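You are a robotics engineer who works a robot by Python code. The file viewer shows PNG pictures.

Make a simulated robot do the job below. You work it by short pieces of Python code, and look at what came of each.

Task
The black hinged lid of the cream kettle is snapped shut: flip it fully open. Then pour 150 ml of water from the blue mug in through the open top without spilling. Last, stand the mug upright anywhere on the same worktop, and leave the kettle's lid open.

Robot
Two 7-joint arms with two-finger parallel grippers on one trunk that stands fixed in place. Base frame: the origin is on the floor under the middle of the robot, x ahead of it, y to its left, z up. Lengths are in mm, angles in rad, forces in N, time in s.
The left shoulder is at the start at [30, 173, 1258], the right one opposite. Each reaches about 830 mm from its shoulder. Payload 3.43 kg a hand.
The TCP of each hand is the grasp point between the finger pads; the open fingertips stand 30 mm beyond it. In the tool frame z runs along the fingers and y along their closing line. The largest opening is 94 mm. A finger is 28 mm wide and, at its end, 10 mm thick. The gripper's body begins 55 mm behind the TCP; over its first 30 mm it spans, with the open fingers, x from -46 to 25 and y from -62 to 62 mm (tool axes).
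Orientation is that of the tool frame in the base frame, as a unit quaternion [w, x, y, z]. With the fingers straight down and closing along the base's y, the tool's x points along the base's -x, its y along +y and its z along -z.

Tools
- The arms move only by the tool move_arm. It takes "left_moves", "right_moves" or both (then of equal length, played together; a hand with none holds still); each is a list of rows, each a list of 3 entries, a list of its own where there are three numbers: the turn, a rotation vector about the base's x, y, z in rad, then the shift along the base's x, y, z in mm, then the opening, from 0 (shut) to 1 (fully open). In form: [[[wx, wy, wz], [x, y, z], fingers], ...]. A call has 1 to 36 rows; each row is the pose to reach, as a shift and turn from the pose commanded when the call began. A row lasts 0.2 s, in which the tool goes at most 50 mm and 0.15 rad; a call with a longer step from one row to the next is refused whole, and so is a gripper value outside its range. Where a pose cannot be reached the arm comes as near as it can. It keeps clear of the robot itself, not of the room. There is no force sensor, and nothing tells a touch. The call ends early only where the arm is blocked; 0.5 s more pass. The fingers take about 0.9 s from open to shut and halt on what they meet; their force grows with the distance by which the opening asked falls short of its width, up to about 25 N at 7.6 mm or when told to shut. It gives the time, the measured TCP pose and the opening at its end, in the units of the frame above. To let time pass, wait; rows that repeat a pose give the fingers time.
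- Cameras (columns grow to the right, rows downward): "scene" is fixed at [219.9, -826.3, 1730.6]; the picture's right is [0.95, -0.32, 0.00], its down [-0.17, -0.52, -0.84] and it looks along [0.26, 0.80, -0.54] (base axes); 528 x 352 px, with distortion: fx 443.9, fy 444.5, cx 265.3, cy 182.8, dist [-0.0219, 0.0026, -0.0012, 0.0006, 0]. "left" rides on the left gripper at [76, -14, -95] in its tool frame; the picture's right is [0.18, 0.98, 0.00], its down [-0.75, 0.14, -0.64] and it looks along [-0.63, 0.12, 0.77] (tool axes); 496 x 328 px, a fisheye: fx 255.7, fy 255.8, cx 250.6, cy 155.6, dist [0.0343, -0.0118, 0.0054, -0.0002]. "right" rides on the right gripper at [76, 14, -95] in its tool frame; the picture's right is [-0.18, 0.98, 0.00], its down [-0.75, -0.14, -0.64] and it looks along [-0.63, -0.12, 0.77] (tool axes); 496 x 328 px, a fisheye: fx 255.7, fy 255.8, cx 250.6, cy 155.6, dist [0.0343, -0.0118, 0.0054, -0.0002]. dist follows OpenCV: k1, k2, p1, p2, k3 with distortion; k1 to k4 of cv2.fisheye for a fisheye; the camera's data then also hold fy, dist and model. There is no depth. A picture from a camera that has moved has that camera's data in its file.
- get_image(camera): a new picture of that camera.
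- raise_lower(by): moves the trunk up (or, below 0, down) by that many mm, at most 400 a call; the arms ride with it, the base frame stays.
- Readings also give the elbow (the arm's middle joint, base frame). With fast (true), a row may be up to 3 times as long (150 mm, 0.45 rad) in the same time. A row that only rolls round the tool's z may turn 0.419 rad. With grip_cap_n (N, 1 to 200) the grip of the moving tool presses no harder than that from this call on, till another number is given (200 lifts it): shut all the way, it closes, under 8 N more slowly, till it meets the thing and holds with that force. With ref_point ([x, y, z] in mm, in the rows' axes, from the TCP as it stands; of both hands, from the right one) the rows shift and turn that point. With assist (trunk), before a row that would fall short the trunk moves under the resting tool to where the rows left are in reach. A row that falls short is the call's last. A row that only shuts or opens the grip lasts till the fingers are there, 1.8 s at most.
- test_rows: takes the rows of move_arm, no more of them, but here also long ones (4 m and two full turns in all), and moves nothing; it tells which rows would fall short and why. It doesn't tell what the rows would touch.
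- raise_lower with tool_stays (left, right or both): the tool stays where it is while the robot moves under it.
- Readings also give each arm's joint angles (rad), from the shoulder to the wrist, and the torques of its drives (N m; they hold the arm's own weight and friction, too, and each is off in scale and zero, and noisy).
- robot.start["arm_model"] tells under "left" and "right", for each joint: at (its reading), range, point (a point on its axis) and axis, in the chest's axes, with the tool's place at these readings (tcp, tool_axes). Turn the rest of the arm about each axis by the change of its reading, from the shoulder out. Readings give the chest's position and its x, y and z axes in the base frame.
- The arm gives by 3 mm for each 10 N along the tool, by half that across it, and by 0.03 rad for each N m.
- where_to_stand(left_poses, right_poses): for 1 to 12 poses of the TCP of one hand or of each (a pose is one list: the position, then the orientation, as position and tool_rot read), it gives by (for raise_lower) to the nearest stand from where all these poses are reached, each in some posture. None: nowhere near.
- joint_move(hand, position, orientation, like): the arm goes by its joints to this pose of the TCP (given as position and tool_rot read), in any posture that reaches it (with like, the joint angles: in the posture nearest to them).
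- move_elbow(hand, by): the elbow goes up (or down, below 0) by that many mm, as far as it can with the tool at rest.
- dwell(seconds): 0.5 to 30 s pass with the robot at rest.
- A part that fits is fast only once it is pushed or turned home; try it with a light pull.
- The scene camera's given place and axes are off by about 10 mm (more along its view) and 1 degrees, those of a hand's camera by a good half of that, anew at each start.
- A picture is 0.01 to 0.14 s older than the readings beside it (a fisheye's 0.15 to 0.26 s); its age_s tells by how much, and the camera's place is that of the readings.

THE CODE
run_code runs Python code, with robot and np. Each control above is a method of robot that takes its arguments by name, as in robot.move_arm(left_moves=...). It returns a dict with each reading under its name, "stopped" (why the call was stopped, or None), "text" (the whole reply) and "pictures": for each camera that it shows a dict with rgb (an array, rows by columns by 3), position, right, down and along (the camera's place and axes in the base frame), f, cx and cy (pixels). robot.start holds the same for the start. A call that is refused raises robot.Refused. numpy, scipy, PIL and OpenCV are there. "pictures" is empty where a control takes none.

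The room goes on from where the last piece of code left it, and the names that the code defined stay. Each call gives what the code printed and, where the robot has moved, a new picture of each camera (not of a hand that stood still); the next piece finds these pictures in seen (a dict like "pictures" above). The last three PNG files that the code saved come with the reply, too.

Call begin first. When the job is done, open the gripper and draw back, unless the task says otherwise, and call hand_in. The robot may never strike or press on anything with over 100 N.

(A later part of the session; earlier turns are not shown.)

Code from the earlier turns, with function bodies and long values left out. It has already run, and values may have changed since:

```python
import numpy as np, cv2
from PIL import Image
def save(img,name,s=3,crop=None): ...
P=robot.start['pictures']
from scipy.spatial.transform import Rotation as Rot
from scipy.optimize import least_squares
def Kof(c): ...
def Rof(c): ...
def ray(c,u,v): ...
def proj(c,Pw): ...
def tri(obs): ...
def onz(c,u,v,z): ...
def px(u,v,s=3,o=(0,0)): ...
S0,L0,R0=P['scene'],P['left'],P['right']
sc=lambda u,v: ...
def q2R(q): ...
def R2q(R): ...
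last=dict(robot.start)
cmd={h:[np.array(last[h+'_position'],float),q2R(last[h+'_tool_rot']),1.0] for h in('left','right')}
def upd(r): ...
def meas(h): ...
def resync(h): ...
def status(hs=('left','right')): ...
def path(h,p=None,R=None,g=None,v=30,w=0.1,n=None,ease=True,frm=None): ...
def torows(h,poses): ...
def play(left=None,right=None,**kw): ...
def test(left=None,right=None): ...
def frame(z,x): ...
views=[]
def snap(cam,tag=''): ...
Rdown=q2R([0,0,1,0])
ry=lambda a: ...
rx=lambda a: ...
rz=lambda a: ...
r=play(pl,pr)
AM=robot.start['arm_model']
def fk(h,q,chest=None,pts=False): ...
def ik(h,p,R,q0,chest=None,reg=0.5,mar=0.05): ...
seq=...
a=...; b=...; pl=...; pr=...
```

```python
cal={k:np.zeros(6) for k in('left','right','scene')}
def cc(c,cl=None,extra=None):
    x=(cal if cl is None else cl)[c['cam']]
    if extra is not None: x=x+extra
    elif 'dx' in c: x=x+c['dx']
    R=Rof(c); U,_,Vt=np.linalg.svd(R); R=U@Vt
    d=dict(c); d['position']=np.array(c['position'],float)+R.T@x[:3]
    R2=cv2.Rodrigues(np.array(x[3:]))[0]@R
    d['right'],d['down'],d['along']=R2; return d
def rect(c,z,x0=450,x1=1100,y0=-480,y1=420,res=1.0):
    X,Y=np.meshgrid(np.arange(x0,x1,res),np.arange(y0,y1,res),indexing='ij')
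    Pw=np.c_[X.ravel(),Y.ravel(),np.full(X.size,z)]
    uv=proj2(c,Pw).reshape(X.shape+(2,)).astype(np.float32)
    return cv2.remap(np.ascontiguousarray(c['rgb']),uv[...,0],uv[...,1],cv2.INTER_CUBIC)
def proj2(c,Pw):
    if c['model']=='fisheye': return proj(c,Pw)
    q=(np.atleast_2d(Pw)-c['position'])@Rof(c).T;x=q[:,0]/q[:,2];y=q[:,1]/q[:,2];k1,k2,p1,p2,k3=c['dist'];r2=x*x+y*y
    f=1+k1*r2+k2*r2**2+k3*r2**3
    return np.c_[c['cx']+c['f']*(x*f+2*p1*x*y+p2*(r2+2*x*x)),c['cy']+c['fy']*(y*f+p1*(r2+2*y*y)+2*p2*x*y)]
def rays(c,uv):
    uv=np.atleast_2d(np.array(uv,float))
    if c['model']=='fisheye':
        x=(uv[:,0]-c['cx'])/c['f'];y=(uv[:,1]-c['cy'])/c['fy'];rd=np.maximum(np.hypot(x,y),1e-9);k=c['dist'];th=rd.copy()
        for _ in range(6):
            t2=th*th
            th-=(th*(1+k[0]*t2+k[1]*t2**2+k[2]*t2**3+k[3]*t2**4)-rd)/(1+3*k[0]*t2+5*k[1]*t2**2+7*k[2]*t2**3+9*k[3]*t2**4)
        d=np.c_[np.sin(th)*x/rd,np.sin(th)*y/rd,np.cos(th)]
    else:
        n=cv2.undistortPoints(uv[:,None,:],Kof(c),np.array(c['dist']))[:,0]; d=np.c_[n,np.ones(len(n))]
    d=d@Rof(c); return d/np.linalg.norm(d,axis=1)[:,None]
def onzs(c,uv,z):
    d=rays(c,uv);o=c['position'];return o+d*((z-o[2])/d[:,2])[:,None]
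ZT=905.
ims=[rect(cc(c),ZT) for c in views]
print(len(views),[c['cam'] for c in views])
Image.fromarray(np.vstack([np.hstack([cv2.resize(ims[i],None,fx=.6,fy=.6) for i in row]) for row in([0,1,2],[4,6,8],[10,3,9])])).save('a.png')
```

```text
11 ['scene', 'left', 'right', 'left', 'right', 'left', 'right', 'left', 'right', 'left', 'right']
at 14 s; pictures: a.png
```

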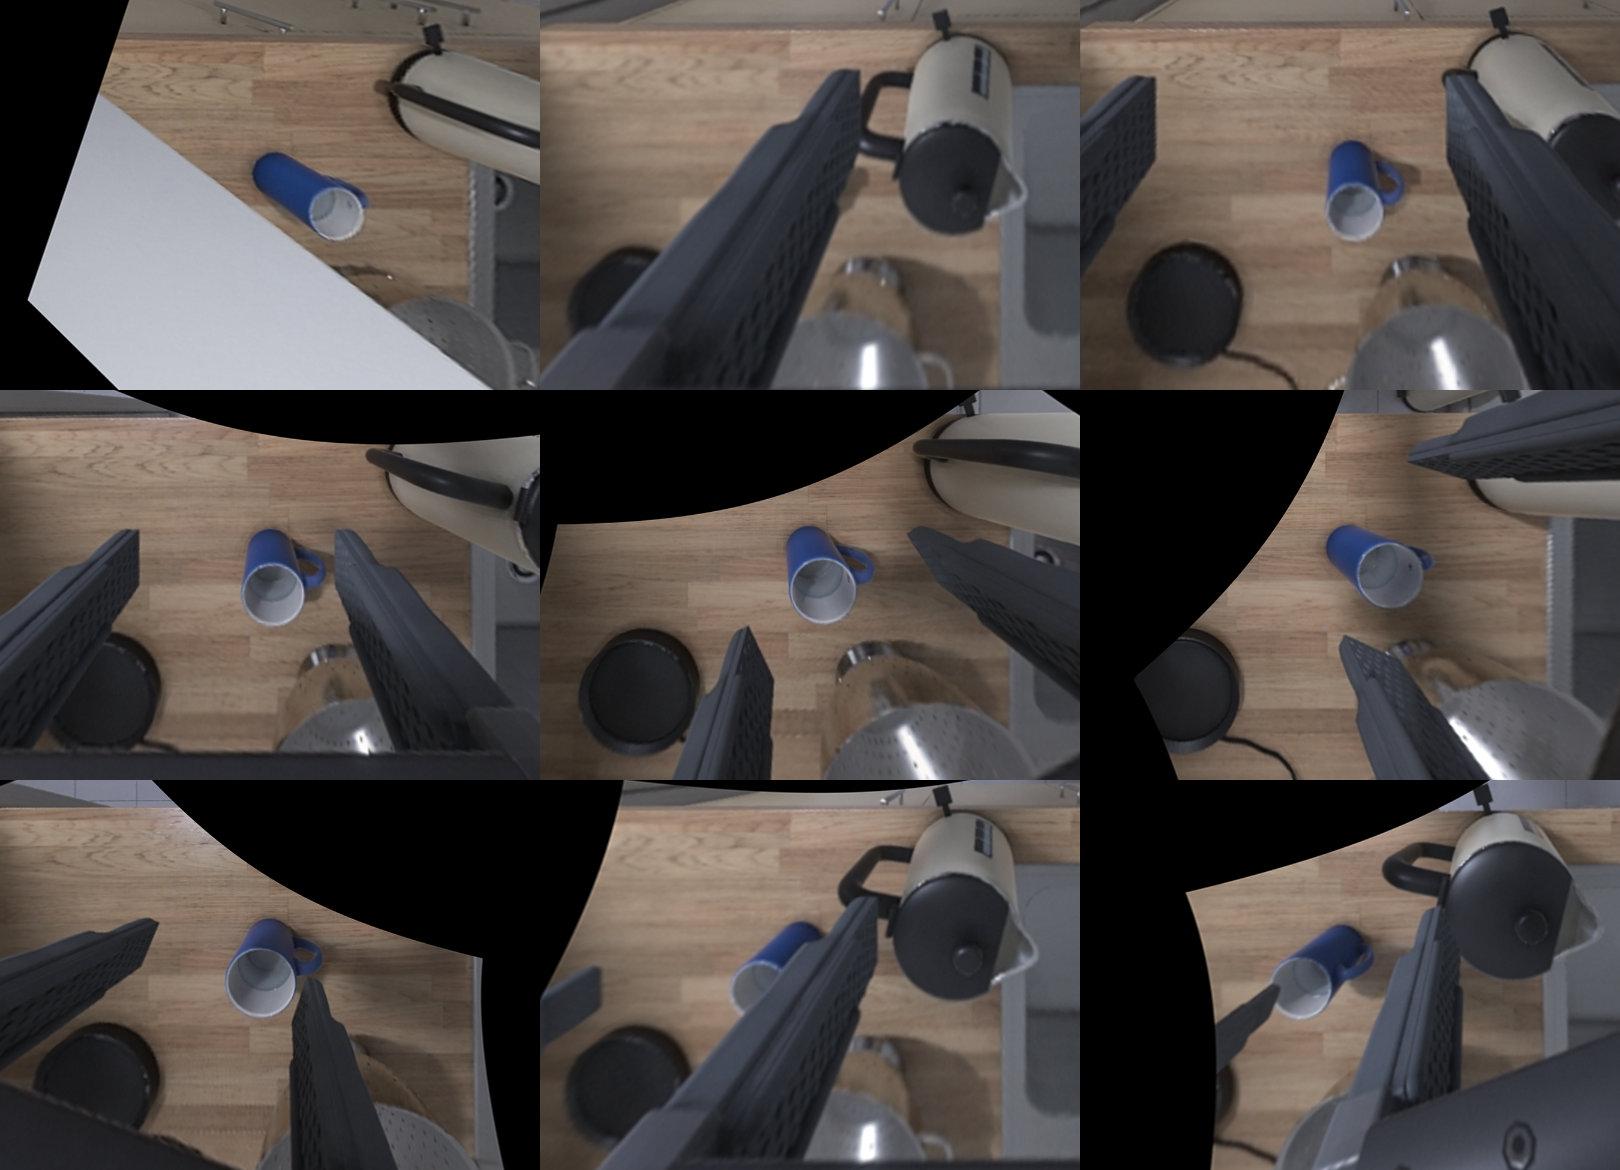

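```python
from scipy.ndimage import gaussian_filter, minimum_filter
X0,Y0,RES=450,-480,1.5
def prep(c,z):
    im=rect(cc(c),z,res=RES).astype(np.float32)
    r,g,b=im[...,0],im[...,1],im[...,2]
    m=((r>b*1.22)&(r>g*1.10)&(r>60))
    X,Y=np.meshgrid(np.arange(450,1100,RES),np.arange(-480,420,RES),indexing='ij')
    m&=(X>503)&~((X>850)&(Y>-30))&(Y<300)
    gr=np.log(im.mean(2)+5);mf=m.astype(np.float32)
    lo=gaussian_filter(gr*mf,10)/np.maximum(gaussian_filter(mf,10),1e-3)
    hi=gaussian_filter((gr-lo)*mf,1.2)
    return hi.astype(np.float32),m
def matches(vs,z,S=14,H=20,thr=0.75):
    pr=[prep(c,z) for c in vs]; ok=[minimum_filter(m,2*H+3) for _,m in pr]; out=[]
    for i in range(len(vs)):
        for j in range(i+1,len(vs)):
            A,B=pr[i][0],pr[j][0]
            for a in range(H+S,A.shape[0]-H-S,14):
                for b in range(H+S,A.shape[1]-H-S,14):
                    if not(ok[i][a,b] and ok[j][a,b]): continue
                    T=A[a-H:a+H+1,b-H:b+H+1]
                    r=cv2.matchTemplate(B[a-H-S:a+H+S+1,b-H-S:b+H+S+1],T,cv2.TM_CCOEFF_NORMED)
                    k=np.unravel_index(r.argmax(),r.shape)
                    if r[k]<thr or min(k)<1 or max(k)>2*S-1: continue
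                    ca=r[k[0]-1,k[1]]+r[k[0]+1,k[1]]-2*r[k];cb=r[k[0],k[1]-1]+r[k[0],k[1]+1]-2*r[k]
                    da=-(r[k[0]+1,k[1]]-r[k[0]-1,k[1]])/2/ca;db=-(r[k[0],k[1]+1]-r[k[0],k[1]-1])/2/cb
                    p1=[X0+a*RES,Y0+b*RES,z];p2=[X0+(a+k[0]-S+da)*RES,Y0+(b+k[1]-S+db)*RES,z]
                    out.append((i,j,*proj2(cc(vs[i]),np.array([p1]))[0],*proj2(cc(vs[j]),np.array([p2]))[0],min(1,np.sqrt(-ca/0.06)),min(1,np.sqrt(-cb/0.06))))
    return np.array(out)
def solve(vs,M,z):
    n=len(vs);grp={}
    for i in range(n):
        for j in range(n):
            m=M[(M[:,0]==i)&(M[:,1]==j)]
            if len(m): grp[i,j]=m
    def unpack(x): return {'left':x[0:6],'right':x[6:12],'scene':x[12:18]},x[18],x[19:].reshape(n,6)
    def f(x,full=True):
        cl,zz,dx=unpack(x);C=[cc(c,cl,dx[i]) for i,c in enumerate(vs)];res=[]
        for (i,j),m in grp.items():
            e=(onzs(C[i],m[:,2:4],zz)-onzs(C[j],m[:,4:6],zz))[:,:2]*m[:,6:8]
            res.append(e.ravel()/1.0)
        e=np.concatenate(res)
        if not full: return e
        e=np.sign(e)*np.sqrt(2*(np.sqrt(1+e*e)-1))*0.5
        pri=np.r_[x[0:3]/4,x[3:6]/.008,x[6:9]/4,x[9:12]/.008,x[12:15]/10,x[15:18]/.015,(dx/np.array([.6]*3+[.002]*3)).ravel()]
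        return np.r_[e,pri]
    x0=np.r_[cal['left'],cal['right'],cal['scene'],z,np.zeros(6*n)]
    s=least_squares(f,x0,x_scale=np.r_[([1]*3+[.002]*3)*3,1,([1]*3+[.002]*3)*n],max_nfev=25)
    cl,zz,dx=unpack(s.x);e=f(s.x,False);print('n',len(M),'med',np.median(abs(e)),'z',zz)
    cov=np.linalg.inv(s.jac.T@s.jac);print('sd',np.sqrt(np.diag(cov))[:19].round(4))
    for k in cl: cal[k]=cl[k].copy();print(k,cl[k].round(4))
    for c,d in zip(vs,dx): c['dx']=d.copy()
    print(dx.round(3))
    return zz
import time;t=time.time()
for S in(16,6):
    M=matches(views,ZT,S=S);ZT=solve(views,M,ZT);print(time.time()-t)
```

```text
n 1682 med 0.14444969237194982 z 904.5996183318811
sd [1.0967e+00 1.9974e+00 2.0677e+00 1.9000e-03 2.1000e-03 2.5000e-03
 7.8500e-01 1.8154e+00 1.7431e+00 1.6000e-03 2.1000e-03 2.3000e-03
 5.4951e+00 6.1344e+00 3.9848e+00 4.8000e-03 4.5000e-03 5.1000e-03
 2.4861e+00]
left [ 7.2975e+00 -4.2714e+00  5.1071e+00  1.0000e-03 -0.0000e+00 -2.5000e-03]
right [-1.0844e+00 -2.6863e+00  6.6068e+00  1.6000e-03  4.7000e-03  2.2000e-03]
scene [-1.40900e+00  2.80440e+00 -1.83413e+01  6.20000e-03  1.59000e-02
  6.80000e-03]
[[-0.005  0.01  -0.066  0.     0.     0.   ]
 [-0.011 -0.066  0.03  -0.001 -0.    -0.001]
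 [-0.179 -0.342 -0.209 -0.002  0.001 -0.001]
 [-0.488  0.081  0.023 -0.001  0.001  0.   ]
 [ 0.082 -0.266 -0.597 -0.001 -0.    -0.001]
 [-0.045  0.461  0.081  0.002 -0.     0.004]
 [ 0.254  0.418  0.295  0.002 -0.001  0.001]
 [ 0.328  0.047  0.089  0.    -0.002  0.003]
 [-0.191  0.454  0.147  0.002  0.001  0.001]
 [ 0.38  -0.619 -0.108 -0.001  0.002 -0.007]
 [ 0.01  -0.324  0.512 -0.001 -0.    -0.   ]]
14.206794023513794
n 1955 med 0.12485559451852168 z 904.8758980340508
sd [1.0720e+00 1.9242e+00 2.0700e+00 1.8000e-03 2.1000e-03 2.5000e-03
 7.6460e-01 1.7778e+00 1.7098e+00 1.5000e-03 2.1000e-03 2.3000e-03
 4.0035e+00 4.1593e+00 3.4522e+00 3.3000e-03 3.6000e-03 3.8000e-03
 2.4425e+00]
left [ 7.1228e+00 -3.7543e+00  4.9315e+00  7.0000e-04 -1.0000e-04 -3.2000e-03]
right [-1.0909e+00 -2.5082e+00  6.5607e+00  1.3000e-03  5.1000e-03  2.3000e-03]
scene [-4.48990e+00  3.68850e+00 -1.93985e+01  5.50000e-03  1.38000e-02
  9.10000e-03]
[[-0.016  0.013 -0.07   0.     0.     0.   ]
 [-0.024 -0.106  0.023 -0.001 -0.    -0.   ]
 [-0.22  -0.272 -0.179 -0.002  0.001 -0.001]
 [-0.551  0.088  0.014 -0.001  0.001  0.   ]
 [ 0.054 -0.27  -0.594 -0.001  0.    -0.001]
 [-0.018  0.51   0.044  0.003 -0.001  0.004]
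 [ 0.277  0.425  0.284  0.002 -0.001  0.001]
 [ 0.337  0.006  0.101 -0.    -0.002  0.003]
 [-0.165  0.411  0.164  0.002  0.     0.001]
 [ 0.417 -0.582 -0.071 -0.001  0.002 -0.007]
 [ 0.03  -0.35   0.473 -0.001  0.     0.   ]]
22.55828332901001
at 14 s; pictures: none, as the robot has not moved
```

```python
def circ(cx,cy,z,r,n=120,a0=0,a1=360):
    a=np.radians(np.linspace(a0,a1,n));return np.c_[cx+r*np.cos(a),cy+r*np.sin(a),np.full(n,z)]
def crop(c,center,half,s,curves=(),pts=(),gain=1.0,grid=False):
    C=cc(c)
    u,v=(proj2(C,np.array([center],float))[0] if len(center)==3 else center)
    x0=int(round(u-half));y0=int(round(v-half))
    pad=cv2.copyMakeBorder(np.ascontiguousarray(c['rgb']),300,300,300,300,cv2.BORDER_CONSTANT)
    im=pad[y0+300:y0+300+2*half,x0+300:x0+300+2*half]
    im=cv2.resize(im,None,fx=s,fy=s,interpolation=cv2.INTER_CUBIC)
    im=np.clip(im.astype(float)*gain,0,255).astype(np.uint8).copy()
    cols=[(255,0,0),(0,255,0),(255,255,0),(0,255,255),(255,0,255),(255,128,0)]
    for i,cu in enumerate(curves):
        uv=(proj2(C,np.array(cu,float))-[x0,y0]+.5)*s-.5
        for p in uv:
            if np.all(np.abs(p)<5000): cv2.circle(im,(int(round(p[0])),int(round(p[1]))),1,cols[i%6],-1)
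    for i,p in enumerate(pts):
        p=((proj2(C,np.array([p],float))-[x0,y0]+.5)*s-.5)[0]
        cv2.drawMarker(im,(int(round(p[0])),int(round(p[1]))),cols[i%6],cv2.MARKER_CROSS,12,1)
    cv2.putText(im,f'{x0},{y0} x{s}',(4,16),0,.5,(255,255,255),1)
    return im
def sheet(ims,name,ncol=2):
    while len(ims)%ncol: ims=ims+[np.zeros_like(ims[0])]
    Image.fromarray(np.vstack([np.hstack(ims[i:i+ncol]) for i in range(0,len(ims),ncol)])).save(name)
mc=[735,-27,965]
sheet([crop(views[i],mc,60,6,gain=1.3) for i in(4,6,8,10)],'a.png')
```

```text
at 14 s; pictures: a.png
```

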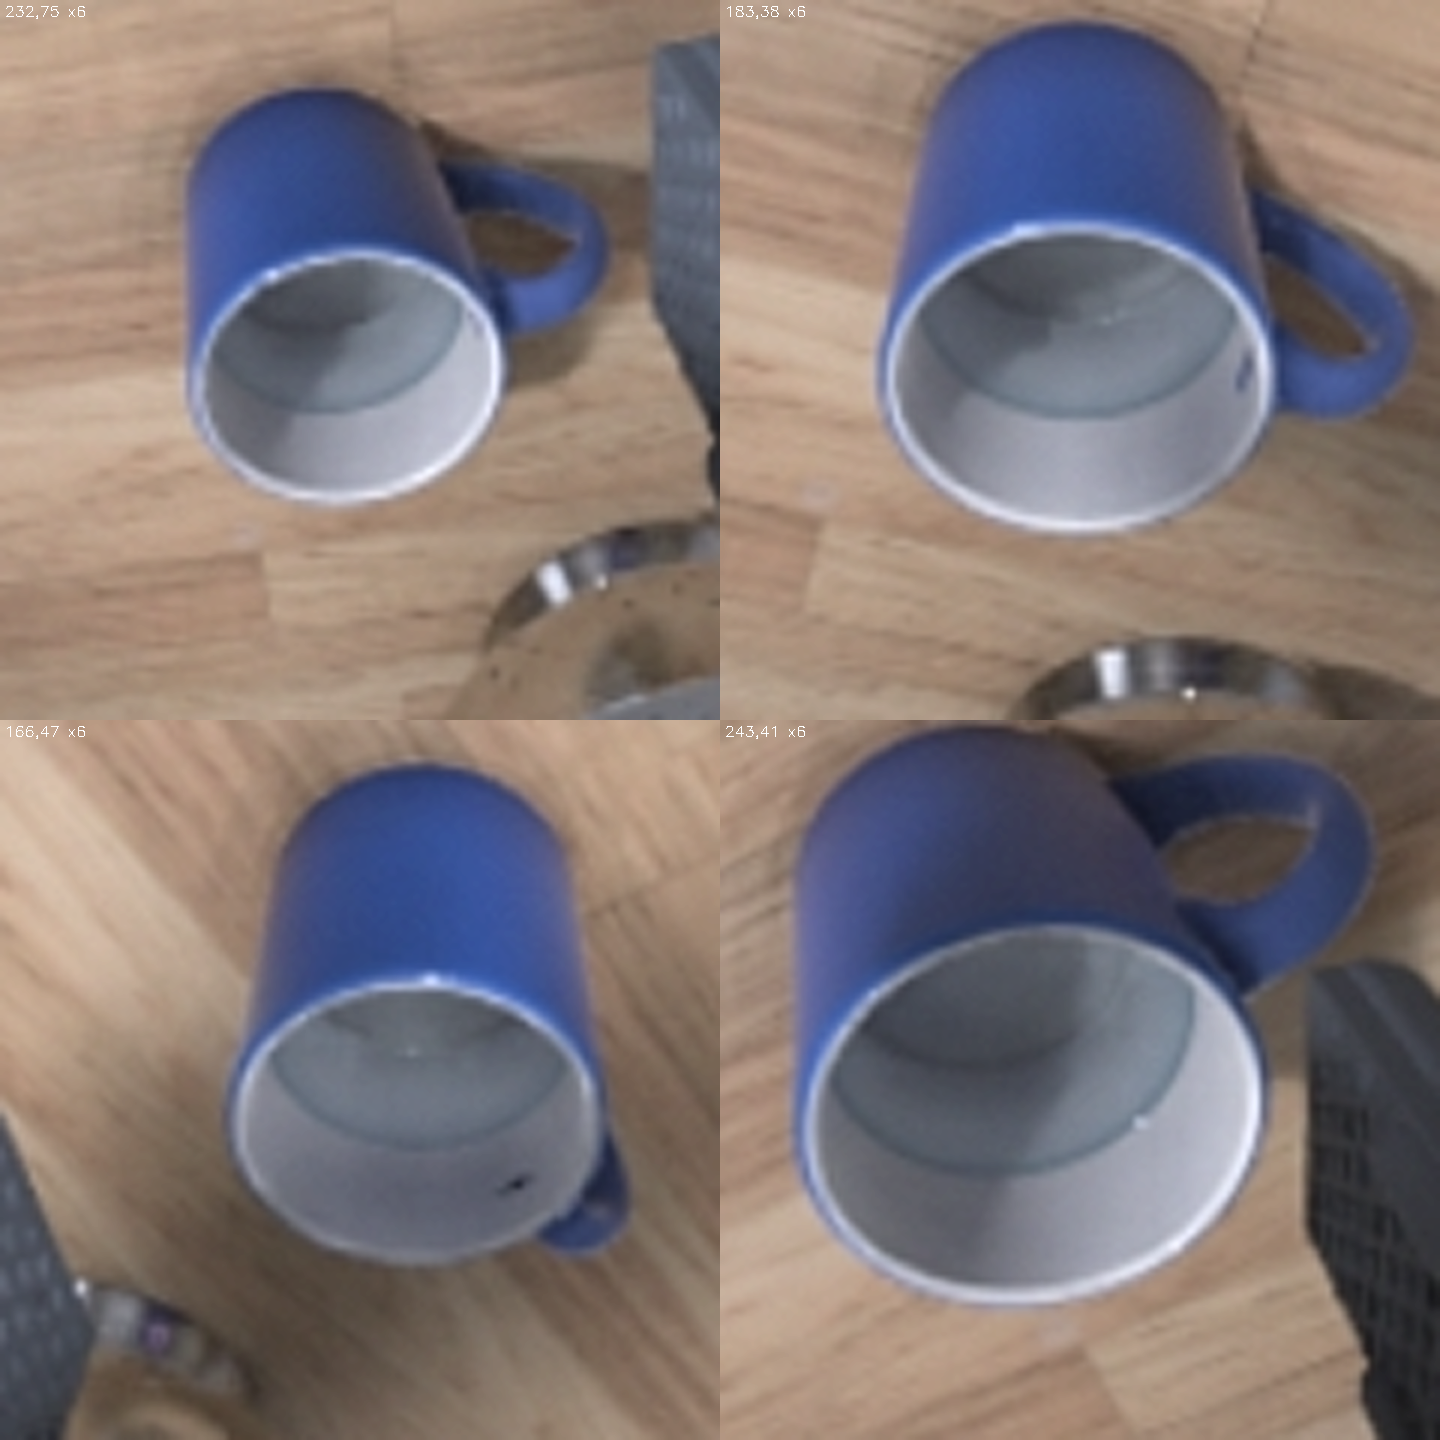

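```python
org={4:((232,75),(0,0)),6:((183,38),(720,0)),8:((166,47),(0,720)),10:((243,41),(720,720))}
def T(i,pts,org=org,s=6):
    o,t=org[i];return np.array([px(u-t[0],v-t[1],s,o) for u,v in pts])
rim={4:[(360,252),(272,275),(215,335),(200,395),(240,470),(335,498),(440,465),(498,375),(470,295)],
6:[(1080,228),(1020,233),(930,285),(890,370),(930,465),(1080,527),(1200,488),(1265,380),(1225,285)],
8:[(430,982),(320,1005),(255,1070),(241,1130),(290,1212),(420,1256),(540,1215),(594,1120),(545,1025)],
10:[(1050,930),(950,948),(873,995),(812,1125),(870,1255),(1015,1297),(1185,1245),(1257,1110),(1190,985)]}
wat={4:[(260,397),(330,413),(400,393),(450,345),(463,312)],6:[(925,330),(970,385),(1080,420),(1170,395),(1230,330)],8:[(275,1065),(330,1125),(420,1150),(510,1125),(560,1070)],10:[(835,1075),(890,1145),(1000,1178),(1100,1150),(1170,1085),(1197,1010)]}
ib={4:[(260,320),(320,331),(370,318)],10:[(880,1045),(980,1072),(1060,1045)]}
ob={4:[(315,88),(240,113),(195,175),(390,110)],6:[(1080,21),(990,50),(935,115),(1170,48),(1225,115)],8:[(425,765),(335,795),(285,860),(510,790),(560,850)],10:[(970,728),(870,765),(805,850),(1060,740)]}
def fitcirc(obs,x0,fix={}):
    # obs: list of (cam, uv)
    free=[i for i in range(4) if i not in fix]
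    def full(y):
        x=np.array(x0,float);x[free]=y
        for k,v in fix.items():x[k]=v
        return x
    def f(y):
        x=full(y);return np.concatenate([np.hypot(*(onzs(C,uv,x[2])[:,:2]-x[:2]).T)-x[3] for C,uv in obs])
    s=least_squares(f,np.array(x0,float)[free],loss='soft_l1',f_scale=.5);return full(s.x).round(2),round(float(np.std(s.fun)),2)
O=lambda d:[(cc(views[i]),T(i,p)) for i,p in d.items()]
mr=fitcirc(O(rim),[735,-27,1000,38]);print('rim',mr);mr=mr[0]
print('wat',fitcirc(O(wat),[735,-27,970,36]),fitcirc(O(wat),[735,-27,970,36],{0:mr[0],1:mr[1]}))
print('ib',fitcirc(O(ib),[735,-27,910,36],{0:mr[0],1:mr[1]}))
print('ob',fitcirc(O(ob),[735,-27,905,36]),fitcirc(O(ob),[735,-27,905,36],{0:mr[0],1:mr[1]}))
kc=[585,225,1100]
sheet([crop(views[i],kc,90,4,gain=1.6) for i in(3,5,7,9)],'a.png')
```

```text
rim (array([ 715.42,  -34.08, 1000.26,   37.49]), 0.71)
wat (array([716.39, -33.48, 966.09,  34.57]), 0.39) (array([715.42, -34.08, 967.53,  34.4 ]), 0.56)
ib (array([715.42, -34.08, 925.94,  35.05]), 0.55)
ob (array([715.15, -33.41, 907.29,  36.72]), 0.54) (array([715.42, -34.08, 906.72,  36.55]), 0.72)
at 14 s; pictures: a.png
```

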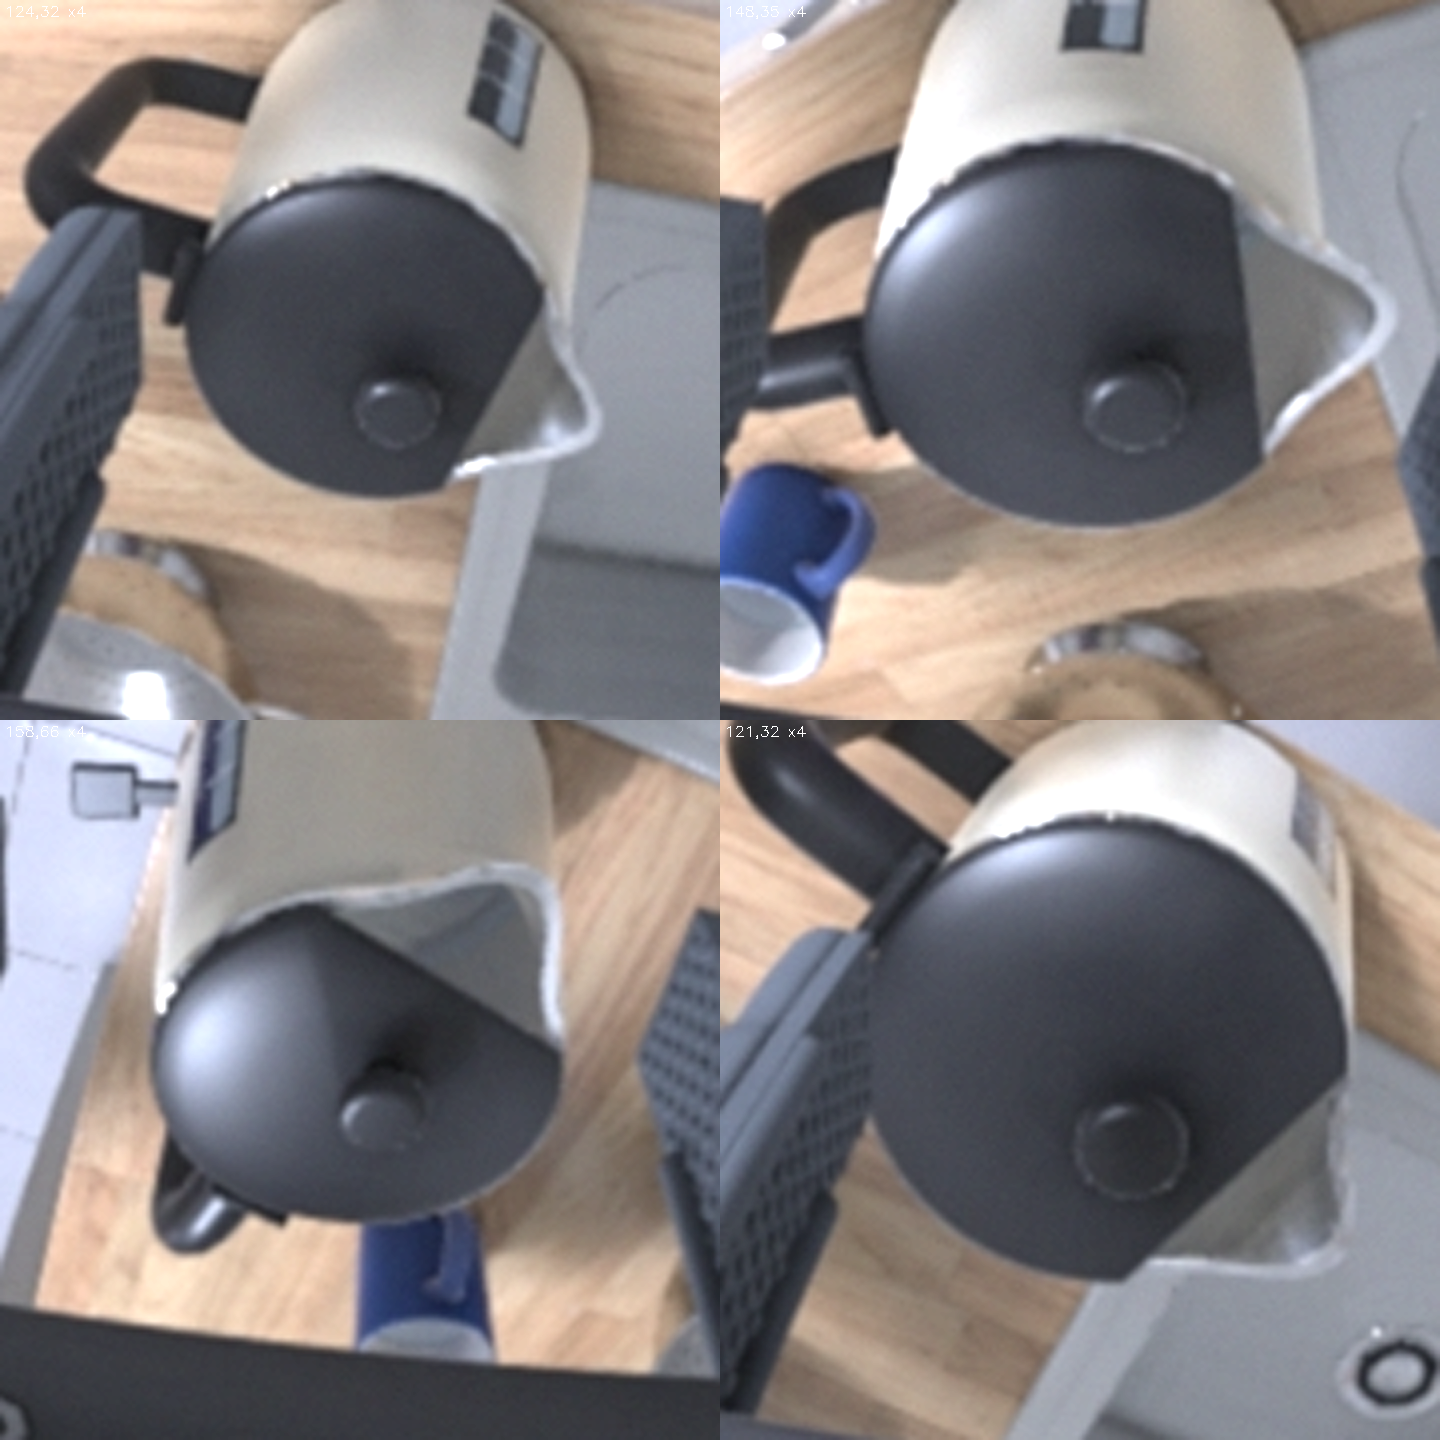

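```python
orgk={3:((124,32),(0,0)),5:((148,35),(720,0)),7:((158,66),(0,720)),9:((121,32),(720,720))}
Ok=lambda d:[(cc(views[i]),T(i,p,orgk,4)) for i,p in d.items()]
kn={3:[(356,410),(397,447),(438,412),(397,380)],5:[(1085,410),(1135,450),(1185,405),(1133,368)],7:[(342,1118),(382,1150),(424,1115),(383,1083)],9:[(1076,1145),(1132,1198),(1189,1143),(1130,1092)]}
le={3:[(380,178),(290,192),(215,250),(187,320),(215,410),(300,478),(390,497),(480,213)],5:[(1085,143),(960,178),(880,275),(868,350),(920,455),(1010,510),(1110,527),(1200,505),(1180,163)],7:[(240,925),(175,990),(153,1070),(185,1160),(370,1222),(480,1195),(550,1125)],9:[(1110,822),(1000,845),(872,1090),(920,1195),(1020,1268),(1335,990),(1260,880)]}
print('knob',fitcirc(Ok(kn),[590,237,1135,11]));print('lid',fitcirc(Ok(le),[585,220,1105,60]))
tk=lambda d:tri([(cc(views[i]),*T(i,[p],orgk,4)[0]) for i,p in d.items()])
print('hinge near',tk({3:(188,245),9:(935,850)}))
print('hinge far',tk({3:(174,322),5:(880,432),7:(283,1222)}))
print('c near',tk({3:(543,290),5:(1233,192),7:(325,908),9:(1345,1080)}))
print('c far',tk({3:(448,485),5:(1263,458),7:(558,1048),9:(1125,1280)}))
print('spout',tk({3:(595,425),5:(1387,315),7:(535,875),9:(1335,1262)}))
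print('knob scene',proj2(cc(views[0]),np.array([fitcirc(Ok(kn),[590,237,1135,11])[0][:3]])),sc(398,195))
# finger check
ims=[]
for i in(9,10):
    c=views[i];p,R=c['tool']
    cu=[[p+R.apply([x,s*47,z]) for x in(-14,14) for z in np.linspace(-40,30,40)]+[p+R.apply([x,s*47,30]) for x in np.linspace(-14,14,20)] for s in(-1,1)]
    ims+= [crop(c,p+R.apply([0,s*47,10]),55,6,cu,gain=1.8) for s in(-1,1)]
sheet(ims,'a.png')
```

```text
knob (array([ 583.22,  239.58, 1131.25,   12.51]), 1.94)
lid (array([ 578.89,  228.09, 1107.04,   58.54]), 2.12)
hinge near (array([ 546.1,  170.3, 1110.6]), [array([0.1, 0. ]), array([-0.1, -0.1])])
hinge far (array([ 579.3,  164.2, 1104.6]), [array([-0.1,  1.3]), array([-0.9, -0.2]), array([-0.3, -1. ])])
c near (array([ 553.1,  279.1, 1101.9]), [array([0.3, 3.3]), array([-1.8, -1.5]), array([-1.9, -2.3]), array([-1.5,  0.1])])
c far (array([ 630.1,  259.6, 1104.9]), [array([-0.8,  1.2]), array([-0.2, -1.7]), array([-0.8, -0.7]), array([-0.2,  1.3])])
spout (array([ 599.8,  305.6, 1102. ]), [array([-0.5,  2.6]), array([-0. , -2.9]), array([-2. , -1.1]), array([-1.5,  0.9])])
knob scene [[276.52991332 141.72249255]] (275.9166666666667, 142.08333333333334)
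at 14 s; pictures: a.png
```

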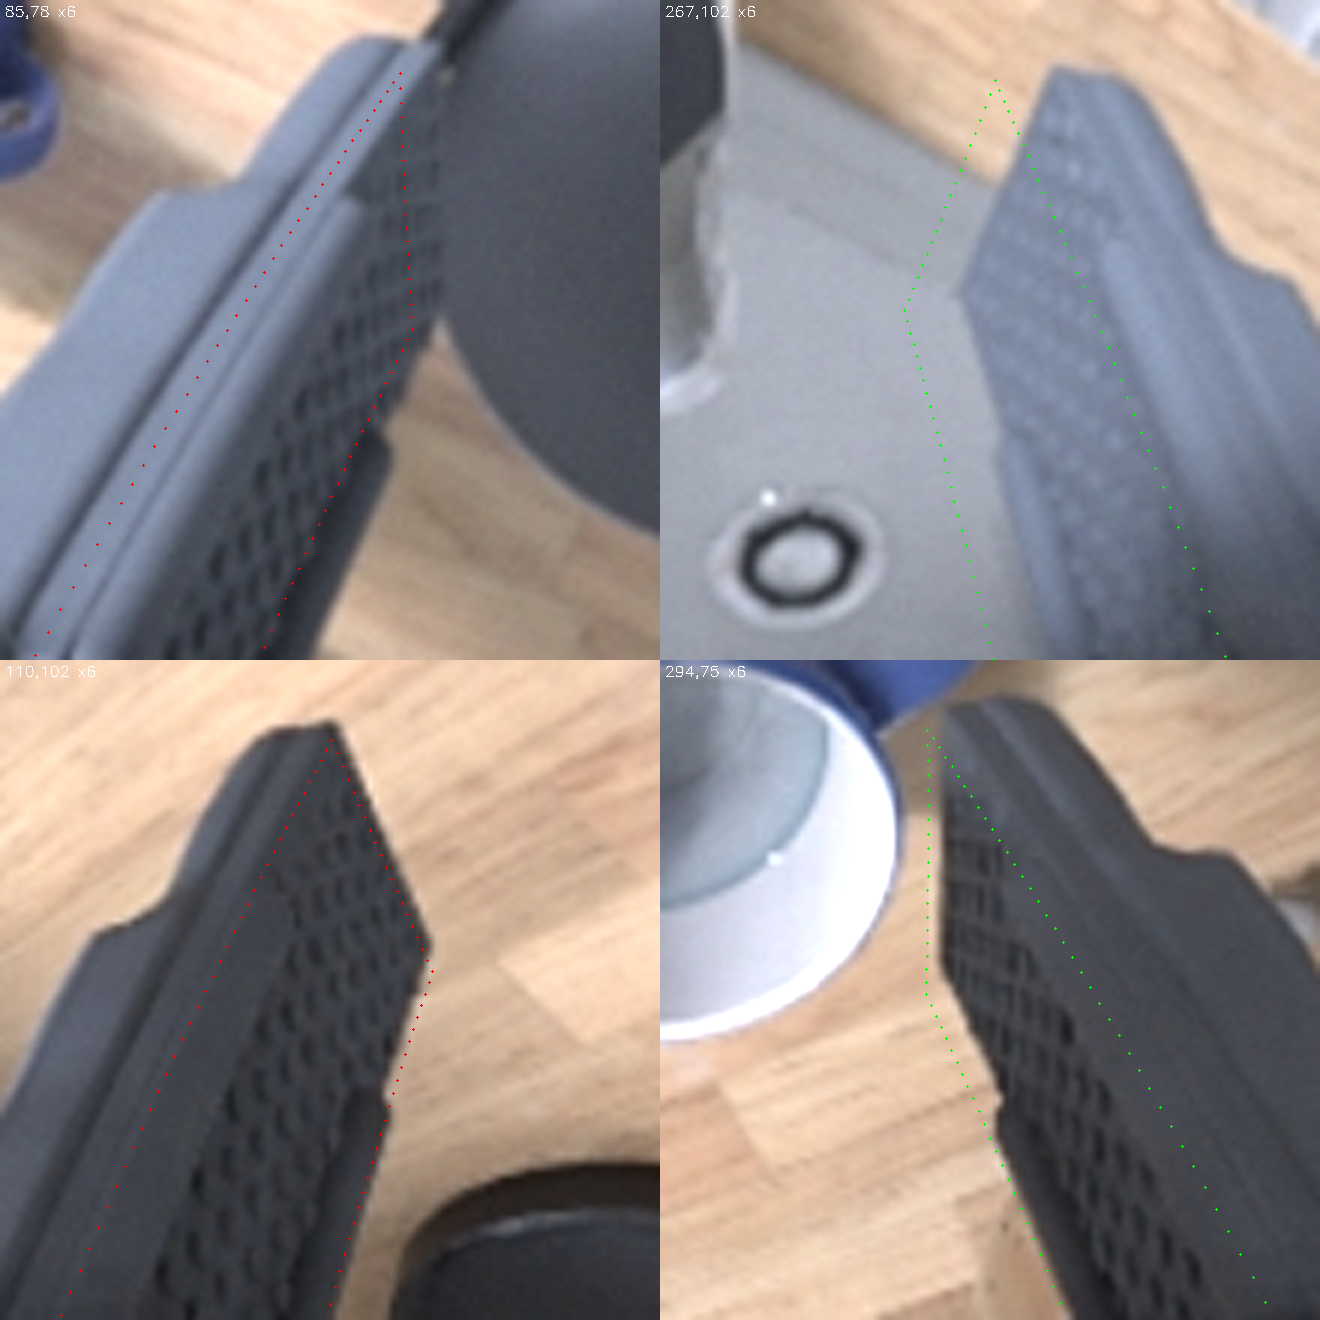

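```python
fing={'left':[((14,-47,30),px(443,40,6,(85,78))),((-14,-47,30),px(440,320,6,(85,78))),((14,47,30),px(1058-660,67,6,(267,102))),((-14,47,30),px(958-660,292,6,(267,102)))],
'right':[((14,-47,30),px(333,720-660,6,(110,102))),((-14,-47,30),px(432,945-660,6,(110,102))),((14,47,30),px(943-660,705-660,6,(294,75))),((-14,47,30),px(940-660,960-660,6,(294,75)))]}
TK=lambda d:{i:T(i,[p],orgk,4)[0] for i,p in d.items()}
ties=[TK({3:(543,290),5:(1233,192),7:(325,908),9:(1345,1080)}),TK({3:(448,485),5:(1263,458),7:(558,1048),9:(1125,1280)}),TK({3:(397,413),5:(1134,408),7:(383,1116),9:(1132,1144)}),TK({3:(595,425),5:(1387,315),7:(535,875),9:(1335,1262)})]
ties[2][1]=np.array(px(648,480)); ties[2][0]=np.array(sc(398,195))
for i,c in enumerate(views):
    if c['cam']!='scene':
        p,R=c['tool'];print(i,c['cam'],R.inv().apply(c['position']-p).round(1),R.inv().apply(c['along']).round(4),R.inv().apply(c['right']).round(4),c['age_s'])
def tri0(Cs,d):
    A=np.zeros((3,3));b=np.zeros(3)
    for i,uv in d.items():
        dd=rays(Cs[i],uv)[0];Mx=np.eye(3)-np.outer(dd,dd);A+=Mx;b+=Mx@Cs[i]['position']
    return np.linalg.solve(A,b)
def solve(vs,M,z,wf=1.0,wm=0.35,sp=.6,sr=.002):
    n=len(vs);grp={}
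    for i in range(n):
        for j in range(n):
            m=M[(M[:,0]==i)&(M[:,1]==j)]
            if len(m): grp[i,j]=m
    def unpack(x): return {'left':x[0:6],'right':x[6:12],'scene':x[12:18]},x[18],x[19:].reshape(n,6)
    def f(x,full=True):
        cl,zz,dx=unpack(x);C=[cc(c,cl,dx[i]) for i,c in enumerate(vs)];res=[]
        for (i,j),m in grp.items():
            e=(onzs(C[i],m[:,2:4],zz)-onzs(C[j],m[:,4:6],zz))[:,:2]*m[:,6:8]
            res.append(e.ravel())
        e=np.concatenate(res)
        ef=[]
        for h,i in(('left',1),('right',2)):
            p,R=vs[i]['tool'];Cc=cc(vs[i],cl,np.zeros(6))
            ef.append((proj2(Cc,p+R.apply([a for a,b in fing[h]]))-np.array([b for a,b in fing[h]])).ravel())
        ef=np.concatenate(ef);et=[]
        for d in ties:
            p=tri0(C,d);et+=[proj2(C[i],p[None])[0]-uv for i,uv in d.items()]
        et=np.concatenate(et)
        if not full: return e,ef,et
        e=np.sign(e)*np.sqrt(2*(np.sqrt(1+e*e)-1))*wm
        pri=np.r_[x[0:3]/4,x[3:6]/.008,x[6:9]/4,x[9:12]/.008,x[12:15]/10,x[15:18]/.015,(dx/np.array([sp]*3+[sr]*3)).ravel()]
        return np.r_[e,ef*wf,et/.7,pri]
    x0=np.r_[cal['left'],cal['right'],cal['scene'],z,np.zeros(6*n)]
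    s=least_squares(f,x0,x_scale=np.r_[([1]*3+[.002]*3)*3,1,([1]*3+[.002]*3)*n],max_nfev=25)
    cl,zz,dx=unpack(s.x);e,ef,et=f(s.x,False);print('n',len(M),'med',np.median(abs(e)),'z',zz,'\nef',ef.round(1),'\net',et.round(1))
    for k in cl: cal[k]=cl[k].copy();print(k,cl[k].round(4))
    for c,d in zip(vs,dx): c['dx']=d.copy()
    print(dx.round(3))
    return zz
np.set_printoptions(suppress=True,linewidth=160)
ZT=solve(views,M,ZT)
print([(i,int(((M[:,0]==i)|(M[:,1]==i)).sum())) for i in range(11)])
```

```text
1 left [ 76.5 -13.5 -96.1] [-0.6322  0.1169  0.766 ] [0.1832 0.983  0.0011] 0.232
2 right [ 76.8  14.2 -95.5] [-0.6321 -0.118   0.7659] [-1.838e-01  9.830e-01 -2.000e-04] 0.179
3 left [ 76.5 -13.3 -95.7] [-0.6315  0.1187  0.7663] [ 1.843e-01  9.828e-01 -4.000e-04] 0.236
4 right [ 77.   14.9 -94.5] [-0.6314 -0.1189  0.7662] [-1.849e-01  9.828e-01  1.000e-04] 0.183
5 left [ 75.7 -12.2 -94.1] [-0.6328  0.118   0.7652] [ 1.829e-01  9.831e-01 -3.000e-04] 0.215
6 right [ 76.4  15.2 -95.3] [-0.6304 -0.119   0.767 ] [-0.1856  0.9827 -0.    ] 0.195
7 left [ 78.3 -14.1 -96. ] [-0.6309  0.1182  0.7668] [ 0.1825  0.9832 -0.0014] 0.218
8 right [ 76.4  16.  -95.3] [-0.6295 -0.1198  0.7678] [-1.877e-01  9.822e-01 -5.000e-04] 0.165
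9 left [ 75.5 -12.7 -96.1] [-0.6327  0.1187  0.7654] [ 1.842e-01  9.829e-01 -1.000e-04] 0.24
10 right [ 75.4  14.4 -95.3] [-0.6298 -0.1171  0.768 ] [-0.1844  0.9828 -0.0013] 0.187
n 1955 med 0.14958874811789016 z 906.1573774546641 
ef [-0.1  1.1  1.4 -1.8 -1.3 -0.1 -0.8  1.2  0.4 -0.8  0.8  0.9 -0.6 -0.5 -0.3  1.8] 
et [ 0.4  1.8 -0.6 -0.1 -0.1 -0.7 -0.2 -1.6 -0.7 -0.1  0.4 -0.5  0.4  0.5  0.6  0.  -0.1 -0.9 -1.   0.3  0.   0.1 -0.   1.8  0.4 -0.2  0.  -0.  -0.4  1.1  0.8
 -1.5 -0.4  0.4 -0.5 -0.4]
left [ 3.256  -2.1669  7.8495  0.0007 -0.0012 -0.0054]
right [-1.1724 -0.1405  9.369  -0.0011  0.0064 -0.0002]
scene [ -3.7933   3.168  -12.1262   0.0058   0.0118   0.0072]
[[-0.014  0.011 -0.044  0.     0.     0.   ]
 [ 0.133 -0.078  0.074 -0.    -0.    -0.   ]
 [ 0.089  0.179  0.615 -0.001 -0.    -0.001]
 [-0.327  0.631 -0.079 -0.     0.002 -0.001]
 [ 0.131 -0.409 -0.626 -0.    -0.001 -0.001]
 [-0.189 -0.247 -0.112  0.002 -0.002  0.007]
 [-0.012  0.158  0.112  0.001 -0.     0.001]
 [ 0.619  0.181  0.007  0.001 -0.004  0.001]
 [-0.579 -0.174 -0.164  0.001  0.002  0.001]
 [ 0.36  -0.739 -0.45  -0.002  0.003 -0.007]
 [ 0.271 -0.521 -0.088 -0.001 -0.     0.   ]]
[(0, 327), (1, 393), (2, 761), (3, 436), (4, 661), (5, 26), (6, 275), (7, 21), (8, 351), (9, 221), (10, 438)]
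at 14 s; pictures: none, as the robot has not moved
```

```python
mr=fitcirc(O(rim),[735,-27,1000,38]);print('rim',mr);mr=mr[0]
print('wat',fitcirc(O(wat),[735,-27,970,36]),fitcirc(O(wat),[735,-27,970,36],{0:mr[0],1:mr[1]}))
print('ib',fitcirc(O(ib),[735,-27,910,36],{0:mr[0],1:mr[1]}))
print('ob',fitcirc(O(ob),[735,-27,905,36]))
print('knob',fitcirc(Ok(kn),[590,237,1135,11]));print('lid',fitcirc(Ok(le),[585,220,1105,60]))
print('hinge near',tk({3:(188,245),9:(935,850)}))
print('hinge far',tk({3:(174,322),5:(880,432),7:(283,1222)}))
print('c near',tk({3:(543,290),5:(1233,192),7:(325,908),9:(1345,1080)}))
print('c far',tk({3:(448,485),5:(1263,458),7:(558,1048),9:(1125,1280)}))
print('spout',tk({3:(595,425),5:(1387,315),7:(535,875),9:(1335,1262)}))
print('mug handle',tri([(cc(views[i]),*T(i,[p])[0]) for i,p in {4:(590,260),6:(1390,350),8:(600,1200),10:(1345,860)}.items()]))
# side view of kettle from left hand
pl=path('left',[430,270,1200],rz(-15)*ry(-25)*Rdown);pr=path('right',[560,-40,1230],rz(75)*ry(-15)*Rdown)
test(pl,pr);play(pl,pr);status()
a=snap('left','cal');b=snap('right','cal')
sheet([crop(a,[580,225,1060],100,4,gain=1.4),crop(b,[580,215,1060],100,4,gain=1.4)],'a.png')
```

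```text
rim (array([ 716.19,  -34.86, 1002.09,   37.05]), 0.71)
wat (array([717.28, -34.23, 967.75,  34.33]), 0.38) (array([716.19, -34.86, 969.43,  34.09]), 0.57)
ib (array([716.19, -34.86, 928.15,  34.73]), 0.58)
ob (array([716.1 , -34.05, 909.46,  36.45]), 0.52)
knob (array([ 584.19,  236.7 , 1131.68,   11.92]), 1.01)
lid (array([ 580.87,  226.14, 1107.21,   58.55]), 0.97)
hinge near (array([ 549. ,  168.4, 1111.8]), [array([0.2, 0.1]), array([-0.2, -0.2])])
hinge far (array([ 578. ,  163.3, 1108.1]), [array([ 0.4, -0.3]), array([-0.4,  0.4]), array([0.2, 0. ])])
c near (array([ 553.7,  275.7, 1104.1]), [array([0.4, 1.8]), array([-0.6, -0.1]), array([-0.1, -0.7]), array([-0.2, -1.6])])
c far (array([ 629.5,  256.3, 1107.1]), [array([-0.7, -0.1]), array([ 0.4, -0.5]), array([0.4, 0.5]), array([0.6, 0. ])])
spout (array([ 599.9,  301.8, 1103.9]), [array([-0.4,  1.1]), array([ 0.8, -1.5]), array([-0.4,  0.4]), array([-0.5, -0.4])])
mug handle (array([709. ,  33.4, 971. ]), [array([-0.5, -0.9]), array([-1.5,  1.1]), array([-1. ,  2.4]), array([-1.2, -3.6])])
left every row is in reach
right every row is in reach
left p [ 429.3  270.  1201. ] err [-0.7  0.   1. ] rerr [ 0.003  0.001 -0.003] grip 93.9 q [0.209, 0.101, 0.0, 2.136, -0.279, 0.459, -0.323] elb [95.8, 294.3, 1553.1]
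right p [ 560.7  -41.7 1231.8] err [ 0.7 -1.7  1.8] rerr [ 0.002 -0.    -0.   ] grip 94.2 q [-0.066, 0.766, 0.337, 1.213, -0.372, 1.178, -0.871] elb [275.3, -220.3, 1465.6]
chest [-0.2, -0.8, 1258.5] t 19.4 stopped None
at 19 s; pictures: scene, right, left, a.png
```

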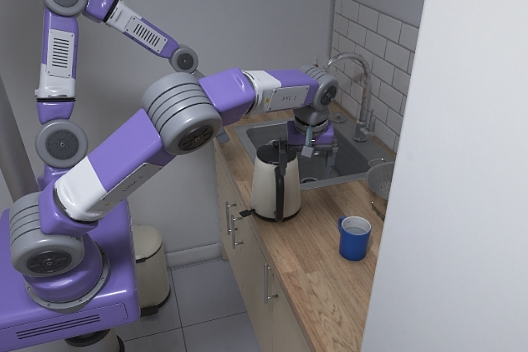

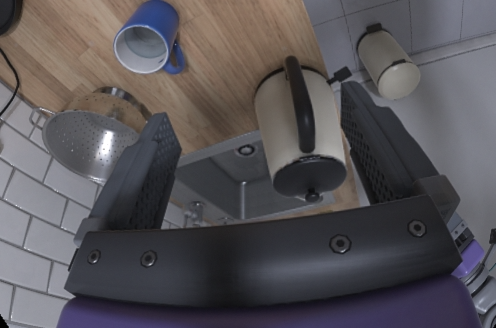

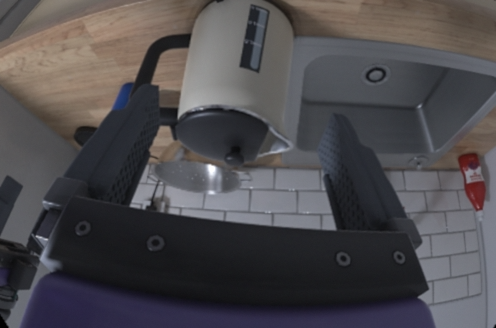

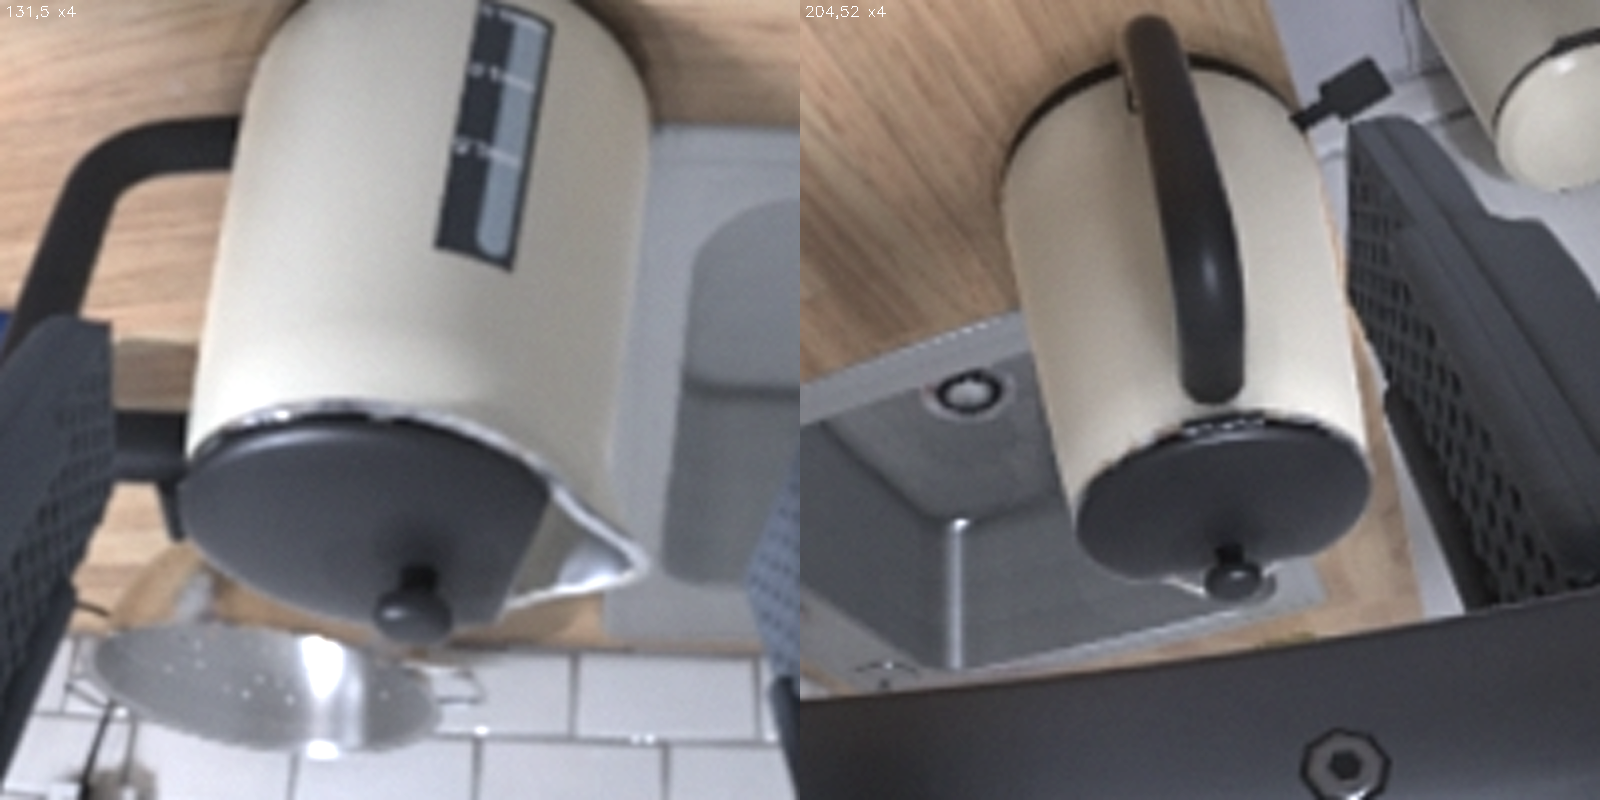

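```python
A_=lambda u,v:px(u,v,4,(131,5));B_=lambda u,v:px(u-800,v,4,(204,52))
ties[2][11]=np.array(A_(413,614));ties[2][12]=np.array(B_(1232,579))
ties[0][11]=np.array(A_(553,483));ties[1][11]=np.array(A_(500,617));ties[3][11]=np.array(A_(643,565))
M=matches(views,ZT,S=6);ZT=solve(views,M,ZT)
Cs=[cc(c) for c in views]
for d in ties: print(tri0(Cs,d).round(1))
print('lid',fitcirc(Ok(le),[585,220,1105,60]))
print('hinge far',tri([(Cs[i],*uv) for i,uv in {**TK({3:(174,322),5:(880,432),7:(283,1222)}),11:A_(177,538),12:B_(1183,428)}.items()]))
print('hinge near',tri([(Cs[i],*uv) for i,uv in {**TK({3:(188,245),9:(935,850)}),12:B_(1270,417)}.items()]))
print('stem base',tri([(Cs[11],*A_(420,572)),(Cs[12],*B_(1228,548))]))
```

```text
n 2870 med 0.14548061245771843 z 907.1618554615811 
ef [ 0.2  1.2  1.7 -1.8 -1.7 -0.1 -1.1  1.1  0.5 -0.9  0.9  0.7 -0.8 -0.5 -0.5  1.7] 
et [ 0.4  1.8 -0.7  0.  -0.2 -0.6 -0.1 -1.5  0.1 -0.2 -0.7 -0.   0.3 -0.3  0.1  0.9  0.7  0.2  0.3 -0.5 -0.1 -1.  -1.   0.1  0.2 -0.2 -0.1  1.7  0.3 -0.4  0.1
  0.3  0.1  1.   0.1  0.2 -0.5  1.   0.7 -1.4 -0.4  0.5 -0.6 -0.4  0.4 -0. ]
left [ 3.328  -2.1457  7.2813  0.0011 -0.001  -0.005 ]
right [-1.1881 -0.2065  9.1004  0.      0.0062  0.    ]
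scene [ -3.5395   3.0531 -11.6534   0.0054   0.0119   0.0074]
[[-0.013  0.011 -0.042  0.     0.     0.   ]
 [-0.025  0.007  0.218 -0.    -0.001 -0.   ]
 [ 0.112  0.208  0.825 -0.001 -0.    -0.001]
 [-0.507  0.699  0.045 -0.     0.002 -0.001]
 [ 0.169 -0.298 -0.704 -0.    -0.    -0.001]
 [-0.329 -0.114  0.019  0.002 -0.002  0.007]
 [-0.029  0.247  0.027  0.001 -0.     0.001]
 [ 0.581  0.305  0.073  0.001 -0.005  0.001]
 [-0.55  -0.025 -0.394  0.001  0.002  0.001]
 [ 0.216 -0.687 -0.457 -0.002  0.004 -0.007]
 [ 0.312 -0.435 -0.186 -0.001 -0.    -0.   ]
 [ 0.686 -0.454 -0.735 -0.001  0.001  0.   ]
 [-0.067 -0.234  0.181 -0.001 -0.001  0.   ]]
[ 553.7  275.6 1104.8]
[ 629.2  256.2 1108.3]
[ 584.3  236.1 1130.8]
[ 600.   301.6 1104.3]
lid (array([ 580.95,  226.  , 1107.63,   58.6 ]), 0.99)
hinge far (array([ 579.1,  161.7, 1106.9]), [array([-0.3, -0.4]), array([-0.7,  0.6]), array([ 0.7, -0.1]), array([ 0.3, -1.1]), array([0.2, 0.8])])
hinge near (array([ 550.3,  167.3, 1108.1]), [array([ 0.3, -0.6]), array([-0.5, -0.1]), array([-0.3,  0.4])])
stem base (array([ 583.9,  236.8, 1116.5]), [array([0. , 0.1]), array([ 0., -0.])])
at 19 s; pictures: none, as the robot has not moved
```

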